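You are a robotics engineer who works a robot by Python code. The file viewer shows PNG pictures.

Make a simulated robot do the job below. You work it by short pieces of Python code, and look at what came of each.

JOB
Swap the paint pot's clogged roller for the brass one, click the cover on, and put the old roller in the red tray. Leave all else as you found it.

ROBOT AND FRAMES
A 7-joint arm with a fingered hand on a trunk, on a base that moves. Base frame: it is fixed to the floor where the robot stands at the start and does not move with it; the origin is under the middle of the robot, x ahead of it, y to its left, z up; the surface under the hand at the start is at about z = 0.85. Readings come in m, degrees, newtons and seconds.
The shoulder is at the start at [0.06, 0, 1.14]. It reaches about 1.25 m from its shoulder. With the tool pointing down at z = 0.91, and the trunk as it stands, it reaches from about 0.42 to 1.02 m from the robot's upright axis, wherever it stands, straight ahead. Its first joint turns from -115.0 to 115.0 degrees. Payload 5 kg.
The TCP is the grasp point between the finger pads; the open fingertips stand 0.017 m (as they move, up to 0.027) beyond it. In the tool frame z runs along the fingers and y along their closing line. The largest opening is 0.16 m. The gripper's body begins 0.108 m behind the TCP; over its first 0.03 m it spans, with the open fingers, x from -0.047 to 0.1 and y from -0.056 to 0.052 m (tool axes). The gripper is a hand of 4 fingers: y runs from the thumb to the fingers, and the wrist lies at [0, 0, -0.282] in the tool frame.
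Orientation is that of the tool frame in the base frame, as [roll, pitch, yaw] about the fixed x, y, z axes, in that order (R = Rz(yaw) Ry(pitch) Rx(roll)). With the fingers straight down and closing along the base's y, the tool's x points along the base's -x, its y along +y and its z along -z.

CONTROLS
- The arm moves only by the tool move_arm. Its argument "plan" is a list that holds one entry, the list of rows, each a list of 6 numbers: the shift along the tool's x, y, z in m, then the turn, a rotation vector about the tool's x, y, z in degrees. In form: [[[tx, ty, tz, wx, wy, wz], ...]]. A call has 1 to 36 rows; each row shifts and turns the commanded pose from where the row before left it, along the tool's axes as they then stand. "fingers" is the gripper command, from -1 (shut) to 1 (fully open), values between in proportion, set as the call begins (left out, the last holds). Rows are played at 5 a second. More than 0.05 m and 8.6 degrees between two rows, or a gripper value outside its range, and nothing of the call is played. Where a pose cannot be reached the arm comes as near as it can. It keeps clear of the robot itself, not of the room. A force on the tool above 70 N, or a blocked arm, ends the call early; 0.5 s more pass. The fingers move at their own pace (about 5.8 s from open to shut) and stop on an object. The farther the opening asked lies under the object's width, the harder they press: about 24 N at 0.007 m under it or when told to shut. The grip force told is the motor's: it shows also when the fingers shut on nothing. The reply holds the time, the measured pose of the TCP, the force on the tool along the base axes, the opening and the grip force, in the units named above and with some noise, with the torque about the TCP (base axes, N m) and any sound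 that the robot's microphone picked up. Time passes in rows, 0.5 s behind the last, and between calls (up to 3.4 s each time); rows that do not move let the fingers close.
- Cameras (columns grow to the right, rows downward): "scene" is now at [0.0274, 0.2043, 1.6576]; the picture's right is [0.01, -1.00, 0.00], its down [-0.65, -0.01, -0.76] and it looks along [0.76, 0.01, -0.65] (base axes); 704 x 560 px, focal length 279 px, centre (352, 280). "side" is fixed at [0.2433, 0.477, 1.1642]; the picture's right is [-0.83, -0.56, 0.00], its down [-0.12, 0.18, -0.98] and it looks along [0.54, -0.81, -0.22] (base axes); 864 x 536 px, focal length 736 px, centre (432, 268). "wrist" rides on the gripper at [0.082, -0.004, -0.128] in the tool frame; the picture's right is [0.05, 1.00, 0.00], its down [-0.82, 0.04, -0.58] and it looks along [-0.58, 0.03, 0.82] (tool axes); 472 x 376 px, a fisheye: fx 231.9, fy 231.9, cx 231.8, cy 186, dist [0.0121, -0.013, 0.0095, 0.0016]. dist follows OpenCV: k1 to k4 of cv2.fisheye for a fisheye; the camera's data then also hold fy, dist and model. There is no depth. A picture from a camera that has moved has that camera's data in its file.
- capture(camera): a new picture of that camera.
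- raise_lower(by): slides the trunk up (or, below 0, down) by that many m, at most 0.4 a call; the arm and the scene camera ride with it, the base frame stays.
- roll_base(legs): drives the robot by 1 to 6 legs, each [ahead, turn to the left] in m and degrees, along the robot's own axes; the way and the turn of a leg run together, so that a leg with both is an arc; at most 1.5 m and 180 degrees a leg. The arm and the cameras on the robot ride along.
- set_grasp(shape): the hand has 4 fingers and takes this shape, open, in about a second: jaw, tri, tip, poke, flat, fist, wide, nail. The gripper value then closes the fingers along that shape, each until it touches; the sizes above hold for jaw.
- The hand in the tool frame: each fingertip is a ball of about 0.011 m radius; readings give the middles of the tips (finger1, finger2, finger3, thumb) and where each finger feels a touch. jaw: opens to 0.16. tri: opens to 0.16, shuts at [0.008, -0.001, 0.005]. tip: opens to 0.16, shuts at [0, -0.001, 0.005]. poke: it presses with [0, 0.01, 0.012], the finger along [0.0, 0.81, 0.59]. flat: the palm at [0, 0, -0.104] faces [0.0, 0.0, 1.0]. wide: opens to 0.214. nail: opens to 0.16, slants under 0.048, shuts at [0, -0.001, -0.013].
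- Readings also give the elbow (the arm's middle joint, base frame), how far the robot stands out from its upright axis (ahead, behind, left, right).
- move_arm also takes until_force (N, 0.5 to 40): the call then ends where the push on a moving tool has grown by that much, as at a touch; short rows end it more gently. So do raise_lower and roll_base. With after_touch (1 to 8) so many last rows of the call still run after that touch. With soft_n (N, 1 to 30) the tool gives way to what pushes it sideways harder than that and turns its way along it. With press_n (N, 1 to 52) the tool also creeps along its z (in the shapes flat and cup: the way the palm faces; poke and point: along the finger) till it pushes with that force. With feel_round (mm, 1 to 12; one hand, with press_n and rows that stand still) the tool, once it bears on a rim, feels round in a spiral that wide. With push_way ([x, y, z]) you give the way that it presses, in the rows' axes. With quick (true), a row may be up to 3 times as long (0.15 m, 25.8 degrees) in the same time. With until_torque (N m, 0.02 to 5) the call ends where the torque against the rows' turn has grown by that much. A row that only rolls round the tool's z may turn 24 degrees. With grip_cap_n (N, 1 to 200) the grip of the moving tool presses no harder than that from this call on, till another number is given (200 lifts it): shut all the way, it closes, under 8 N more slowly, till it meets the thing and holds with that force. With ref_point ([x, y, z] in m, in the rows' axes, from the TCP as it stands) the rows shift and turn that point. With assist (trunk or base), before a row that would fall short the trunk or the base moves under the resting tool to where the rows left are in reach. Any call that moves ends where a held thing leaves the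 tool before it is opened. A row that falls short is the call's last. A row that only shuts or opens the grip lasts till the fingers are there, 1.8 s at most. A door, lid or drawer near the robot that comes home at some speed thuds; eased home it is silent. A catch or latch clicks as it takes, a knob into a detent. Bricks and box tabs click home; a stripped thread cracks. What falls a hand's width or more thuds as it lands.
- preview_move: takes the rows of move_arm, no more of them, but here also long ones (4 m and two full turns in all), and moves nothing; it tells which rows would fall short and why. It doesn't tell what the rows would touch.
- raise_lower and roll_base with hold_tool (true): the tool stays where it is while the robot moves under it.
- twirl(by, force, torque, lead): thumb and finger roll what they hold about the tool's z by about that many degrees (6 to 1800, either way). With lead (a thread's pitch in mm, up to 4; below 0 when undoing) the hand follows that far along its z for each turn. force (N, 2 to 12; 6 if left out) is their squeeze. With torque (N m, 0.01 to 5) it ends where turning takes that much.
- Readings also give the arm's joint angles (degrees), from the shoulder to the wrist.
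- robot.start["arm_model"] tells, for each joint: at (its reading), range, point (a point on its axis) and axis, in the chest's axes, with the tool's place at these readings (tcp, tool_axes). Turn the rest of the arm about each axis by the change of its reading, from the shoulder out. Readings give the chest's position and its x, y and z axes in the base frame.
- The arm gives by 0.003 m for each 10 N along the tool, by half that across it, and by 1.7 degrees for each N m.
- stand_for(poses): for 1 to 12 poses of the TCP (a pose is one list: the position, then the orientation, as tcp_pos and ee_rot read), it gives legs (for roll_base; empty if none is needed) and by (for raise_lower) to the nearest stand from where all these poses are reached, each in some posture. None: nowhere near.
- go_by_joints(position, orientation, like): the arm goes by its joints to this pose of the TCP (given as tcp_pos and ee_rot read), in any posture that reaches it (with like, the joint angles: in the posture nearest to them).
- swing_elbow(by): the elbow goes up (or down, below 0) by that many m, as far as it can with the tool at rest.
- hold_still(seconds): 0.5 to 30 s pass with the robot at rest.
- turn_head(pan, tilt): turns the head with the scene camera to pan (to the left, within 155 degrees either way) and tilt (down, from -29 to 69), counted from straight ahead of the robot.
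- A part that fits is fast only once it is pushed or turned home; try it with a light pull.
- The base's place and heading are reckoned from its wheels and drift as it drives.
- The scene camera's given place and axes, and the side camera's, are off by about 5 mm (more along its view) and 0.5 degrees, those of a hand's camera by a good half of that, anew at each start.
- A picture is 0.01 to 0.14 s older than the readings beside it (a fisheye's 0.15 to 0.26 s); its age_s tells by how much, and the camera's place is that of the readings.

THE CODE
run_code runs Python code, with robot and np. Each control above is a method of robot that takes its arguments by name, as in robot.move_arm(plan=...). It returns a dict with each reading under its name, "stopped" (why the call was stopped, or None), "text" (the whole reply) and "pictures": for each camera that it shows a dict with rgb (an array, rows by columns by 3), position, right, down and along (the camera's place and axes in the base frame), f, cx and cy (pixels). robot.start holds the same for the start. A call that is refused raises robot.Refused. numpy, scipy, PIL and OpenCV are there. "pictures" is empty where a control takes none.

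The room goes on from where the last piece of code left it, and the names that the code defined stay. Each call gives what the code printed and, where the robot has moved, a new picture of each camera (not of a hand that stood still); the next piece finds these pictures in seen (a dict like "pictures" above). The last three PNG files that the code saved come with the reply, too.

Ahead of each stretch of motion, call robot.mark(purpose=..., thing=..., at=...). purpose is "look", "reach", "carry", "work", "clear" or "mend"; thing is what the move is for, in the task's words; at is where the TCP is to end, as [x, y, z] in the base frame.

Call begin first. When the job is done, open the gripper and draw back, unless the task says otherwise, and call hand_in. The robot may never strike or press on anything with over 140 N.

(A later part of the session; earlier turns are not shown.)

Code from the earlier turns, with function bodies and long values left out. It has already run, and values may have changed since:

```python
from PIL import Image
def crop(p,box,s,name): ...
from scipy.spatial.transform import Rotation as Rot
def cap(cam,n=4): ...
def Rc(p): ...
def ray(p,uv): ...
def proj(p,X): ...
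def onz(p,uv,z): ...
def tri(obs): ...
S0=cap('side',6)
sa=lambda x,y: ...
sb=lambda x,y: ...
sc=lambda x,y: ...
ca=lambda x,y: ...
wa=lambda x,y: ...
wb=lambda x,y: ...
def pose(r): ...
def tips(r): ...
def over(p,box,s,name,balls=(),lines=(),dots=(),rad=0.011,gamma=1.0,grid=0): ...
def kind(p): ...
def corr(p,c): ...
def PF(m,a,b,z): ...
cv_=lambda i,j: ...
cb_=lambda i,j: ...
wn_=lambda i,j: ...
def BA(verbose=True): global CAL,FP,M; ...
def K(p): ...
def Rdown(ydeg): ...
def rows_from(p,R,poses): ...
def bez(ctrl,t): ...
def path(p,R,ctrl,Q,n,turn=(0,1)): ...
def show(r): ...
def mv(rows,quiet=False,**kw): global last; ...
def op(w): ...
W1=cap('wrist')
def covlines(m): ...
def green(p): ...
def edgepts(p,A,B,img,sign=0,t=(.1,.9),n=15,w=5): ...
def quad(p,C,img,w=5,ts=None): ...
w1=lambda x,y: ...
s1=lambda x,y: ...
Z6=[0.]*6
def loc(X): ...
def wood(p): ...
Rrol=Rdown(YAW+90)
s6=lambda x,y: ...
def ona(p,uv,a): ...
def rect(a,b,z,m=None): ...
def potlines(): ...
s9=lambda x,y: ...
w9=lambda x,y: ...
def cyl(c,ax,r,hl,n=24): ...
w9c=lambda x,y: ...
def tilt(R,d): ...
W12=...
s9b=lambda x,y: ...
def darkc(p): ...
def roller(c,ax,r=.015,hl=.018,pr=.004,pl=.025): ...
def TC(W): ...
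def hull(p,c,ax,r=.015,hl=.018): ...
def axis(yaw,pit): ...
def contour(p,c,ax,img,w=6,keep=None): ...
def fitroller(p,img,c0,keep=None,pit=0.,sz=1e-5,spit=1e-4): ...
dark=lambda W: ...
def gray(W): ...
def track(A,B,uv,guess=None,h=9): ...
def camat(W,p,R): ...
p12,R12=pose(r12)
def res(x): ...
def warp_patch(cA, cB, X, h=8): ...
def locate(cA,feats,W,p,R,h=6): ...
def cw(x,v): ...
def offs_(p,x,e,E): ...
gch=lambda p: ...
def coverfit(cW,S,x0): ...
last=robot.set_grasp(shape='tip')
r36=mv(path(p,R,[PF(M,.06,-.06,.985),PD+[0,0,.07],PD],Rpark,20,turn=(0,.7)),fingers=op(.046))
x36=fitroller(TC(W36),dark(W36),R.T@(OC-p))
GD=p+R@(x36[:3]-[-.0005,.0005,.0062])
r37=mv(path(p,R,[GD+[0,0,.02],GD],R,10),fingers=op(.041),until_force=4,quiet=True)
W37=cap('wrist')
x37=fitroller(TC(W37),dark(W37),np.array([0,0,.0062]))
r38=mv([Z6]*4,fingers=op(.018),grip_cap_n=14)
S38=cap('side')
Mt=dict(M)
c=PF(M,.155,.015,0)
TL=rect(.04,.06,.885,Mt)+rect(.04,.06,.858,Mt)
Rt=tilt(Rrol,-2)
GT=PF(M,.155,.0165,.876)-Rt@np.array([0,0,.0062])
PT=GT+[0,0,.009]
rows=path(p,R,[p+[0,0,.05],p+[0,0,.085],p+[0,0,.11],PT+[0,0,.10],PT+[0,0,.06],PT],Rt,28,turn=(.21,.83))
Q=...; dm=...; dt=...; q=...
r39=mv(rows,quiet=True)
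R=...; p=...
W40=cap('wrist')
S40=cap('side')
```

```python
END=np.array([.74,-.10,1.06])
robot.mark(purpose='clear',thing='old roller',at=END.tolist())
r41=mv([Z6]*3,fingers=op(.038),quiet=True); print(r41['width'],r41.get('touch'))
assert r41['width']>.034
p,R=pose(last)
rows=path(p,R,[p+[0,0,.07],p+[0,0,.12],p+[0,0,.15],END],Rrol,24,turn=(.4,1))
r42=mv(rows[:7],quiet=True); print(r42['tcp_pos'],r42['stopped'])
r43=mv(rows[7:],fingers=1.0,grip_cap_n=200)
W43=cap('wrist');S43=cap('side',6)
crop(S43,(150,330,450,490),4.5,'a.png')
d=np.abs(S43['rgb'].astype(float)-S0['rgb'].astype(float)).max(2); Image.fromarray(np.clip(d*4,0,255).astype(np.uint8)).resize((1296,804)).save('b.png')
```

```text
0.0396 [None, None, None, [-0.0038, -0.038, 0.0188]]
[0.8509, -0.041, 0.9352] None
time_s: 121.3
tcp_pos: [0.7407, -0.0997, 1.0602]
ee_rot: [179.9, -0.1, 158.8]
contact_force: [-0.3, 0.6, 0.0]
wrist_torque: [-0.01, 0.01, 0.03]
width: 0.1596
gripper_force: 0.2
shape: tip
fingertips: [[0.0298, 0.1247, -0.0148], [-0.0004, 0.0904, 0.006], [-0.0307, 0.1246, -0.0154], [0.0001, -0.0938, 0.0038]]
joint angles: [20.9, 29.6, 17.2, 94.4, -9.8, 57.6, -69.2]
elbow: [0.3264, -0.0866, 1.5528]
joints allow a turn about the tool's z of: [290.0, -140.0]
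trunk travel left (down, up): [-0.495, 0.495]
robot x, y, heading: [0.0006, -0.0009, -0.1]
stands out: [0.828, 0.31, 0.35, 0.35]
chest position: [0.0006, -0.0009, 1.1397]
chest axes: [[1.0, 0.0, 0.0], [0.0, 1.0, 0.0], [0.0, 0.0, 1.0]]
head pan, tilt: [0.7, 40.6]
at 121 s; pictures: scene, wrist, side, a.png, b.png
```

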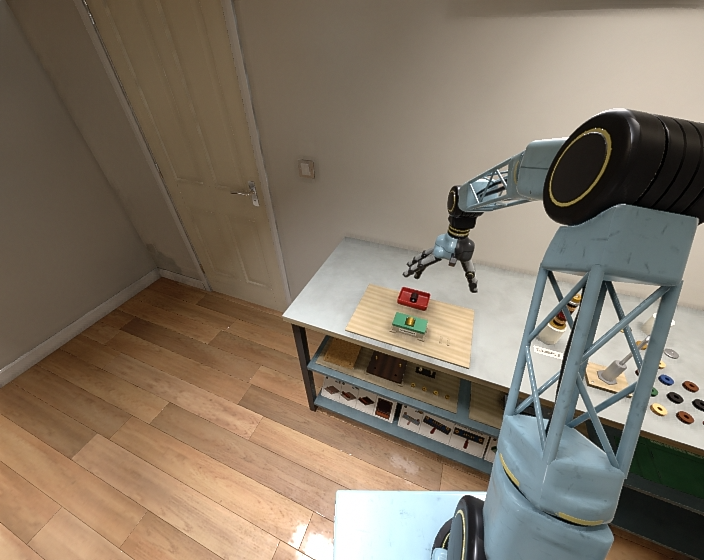

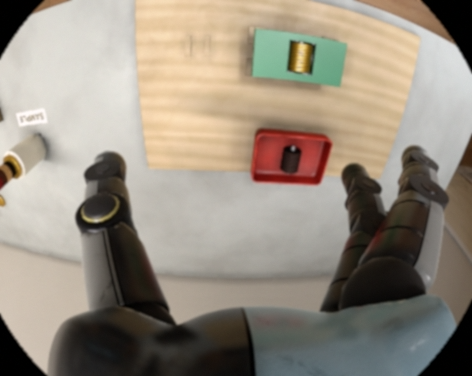

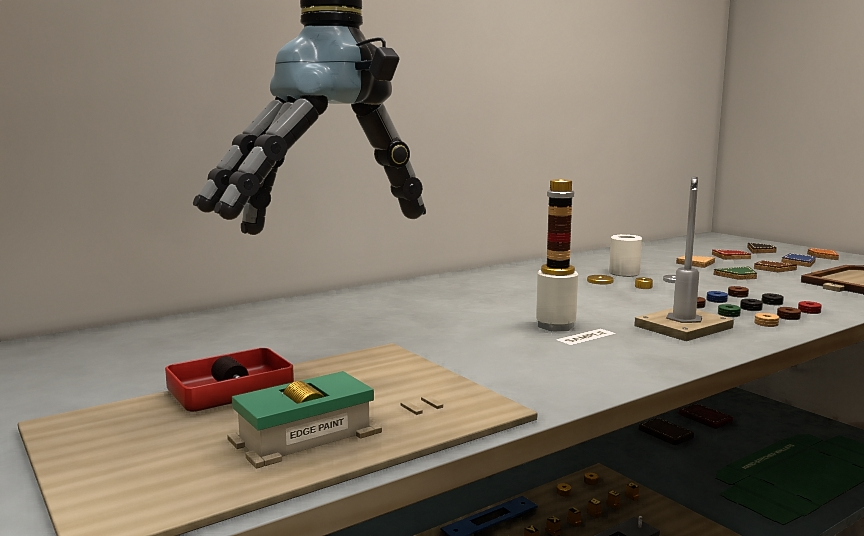

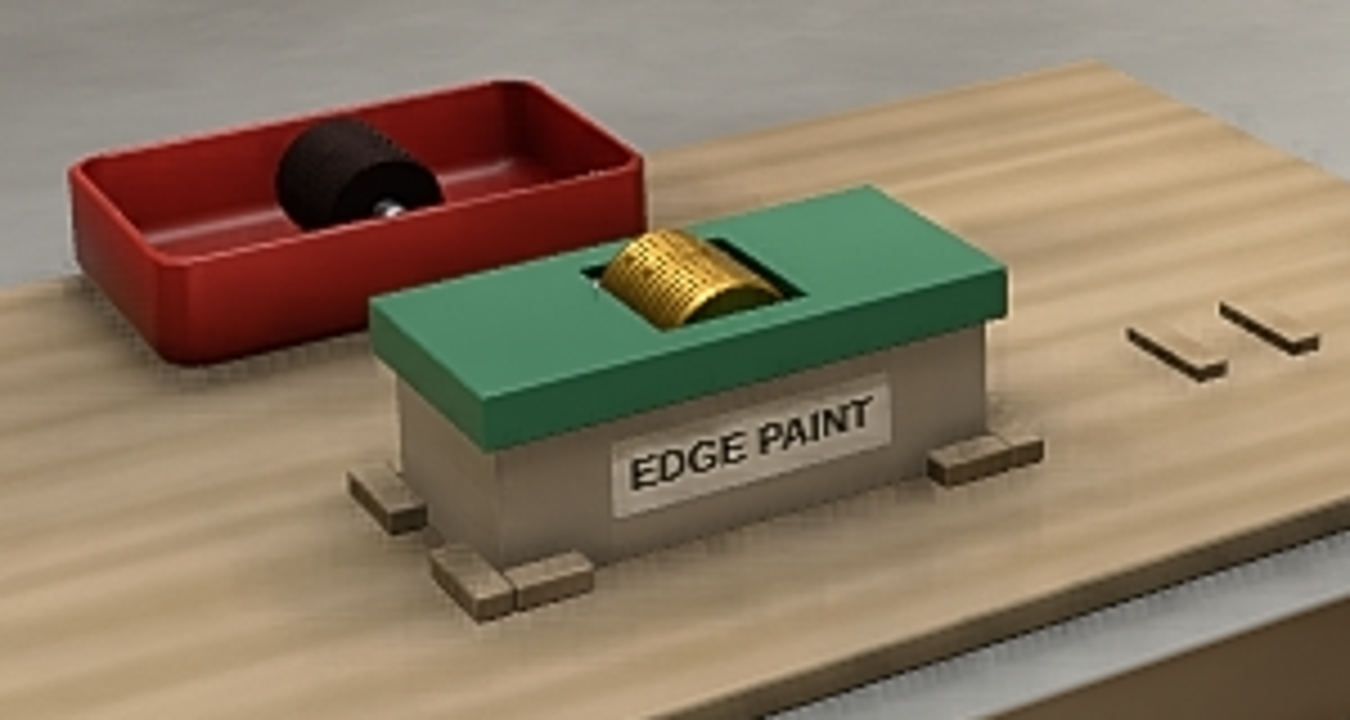

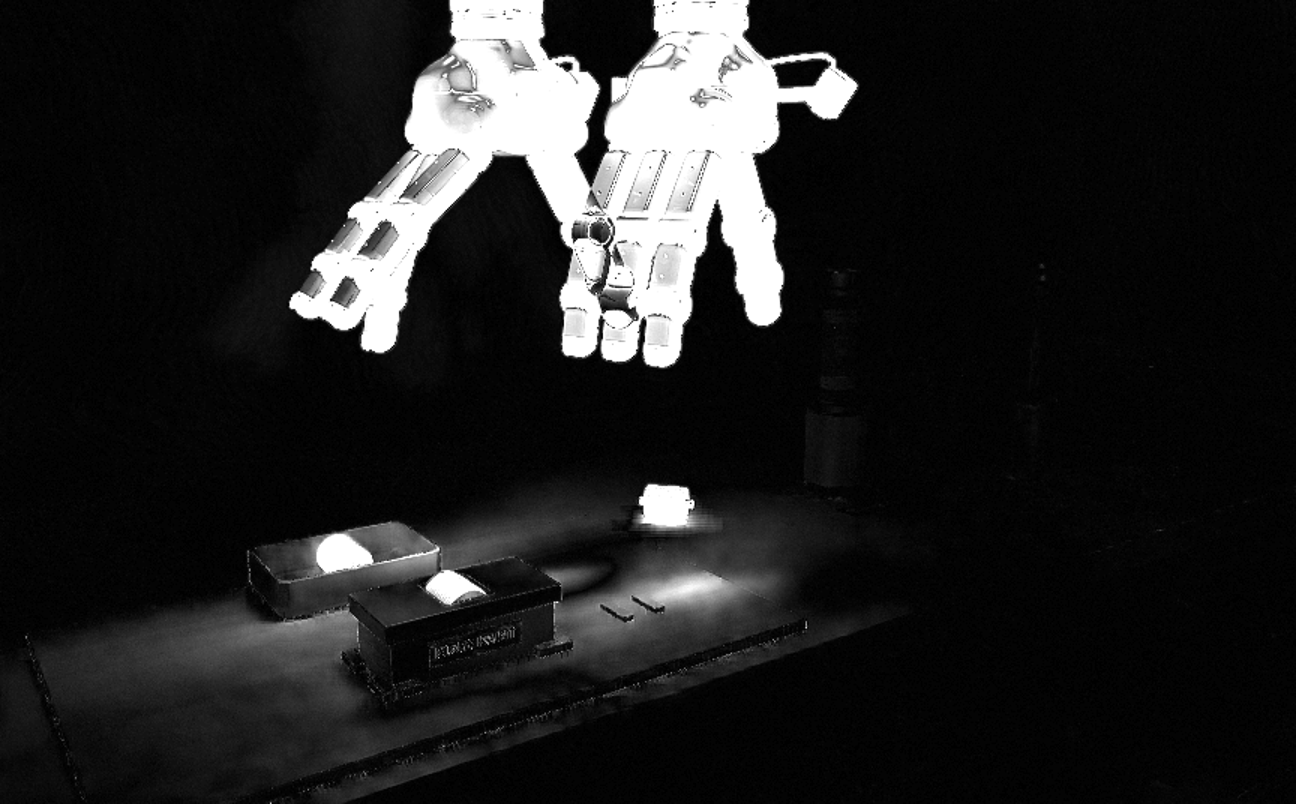

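Request:
hand_in()

```text
Handed in.
```

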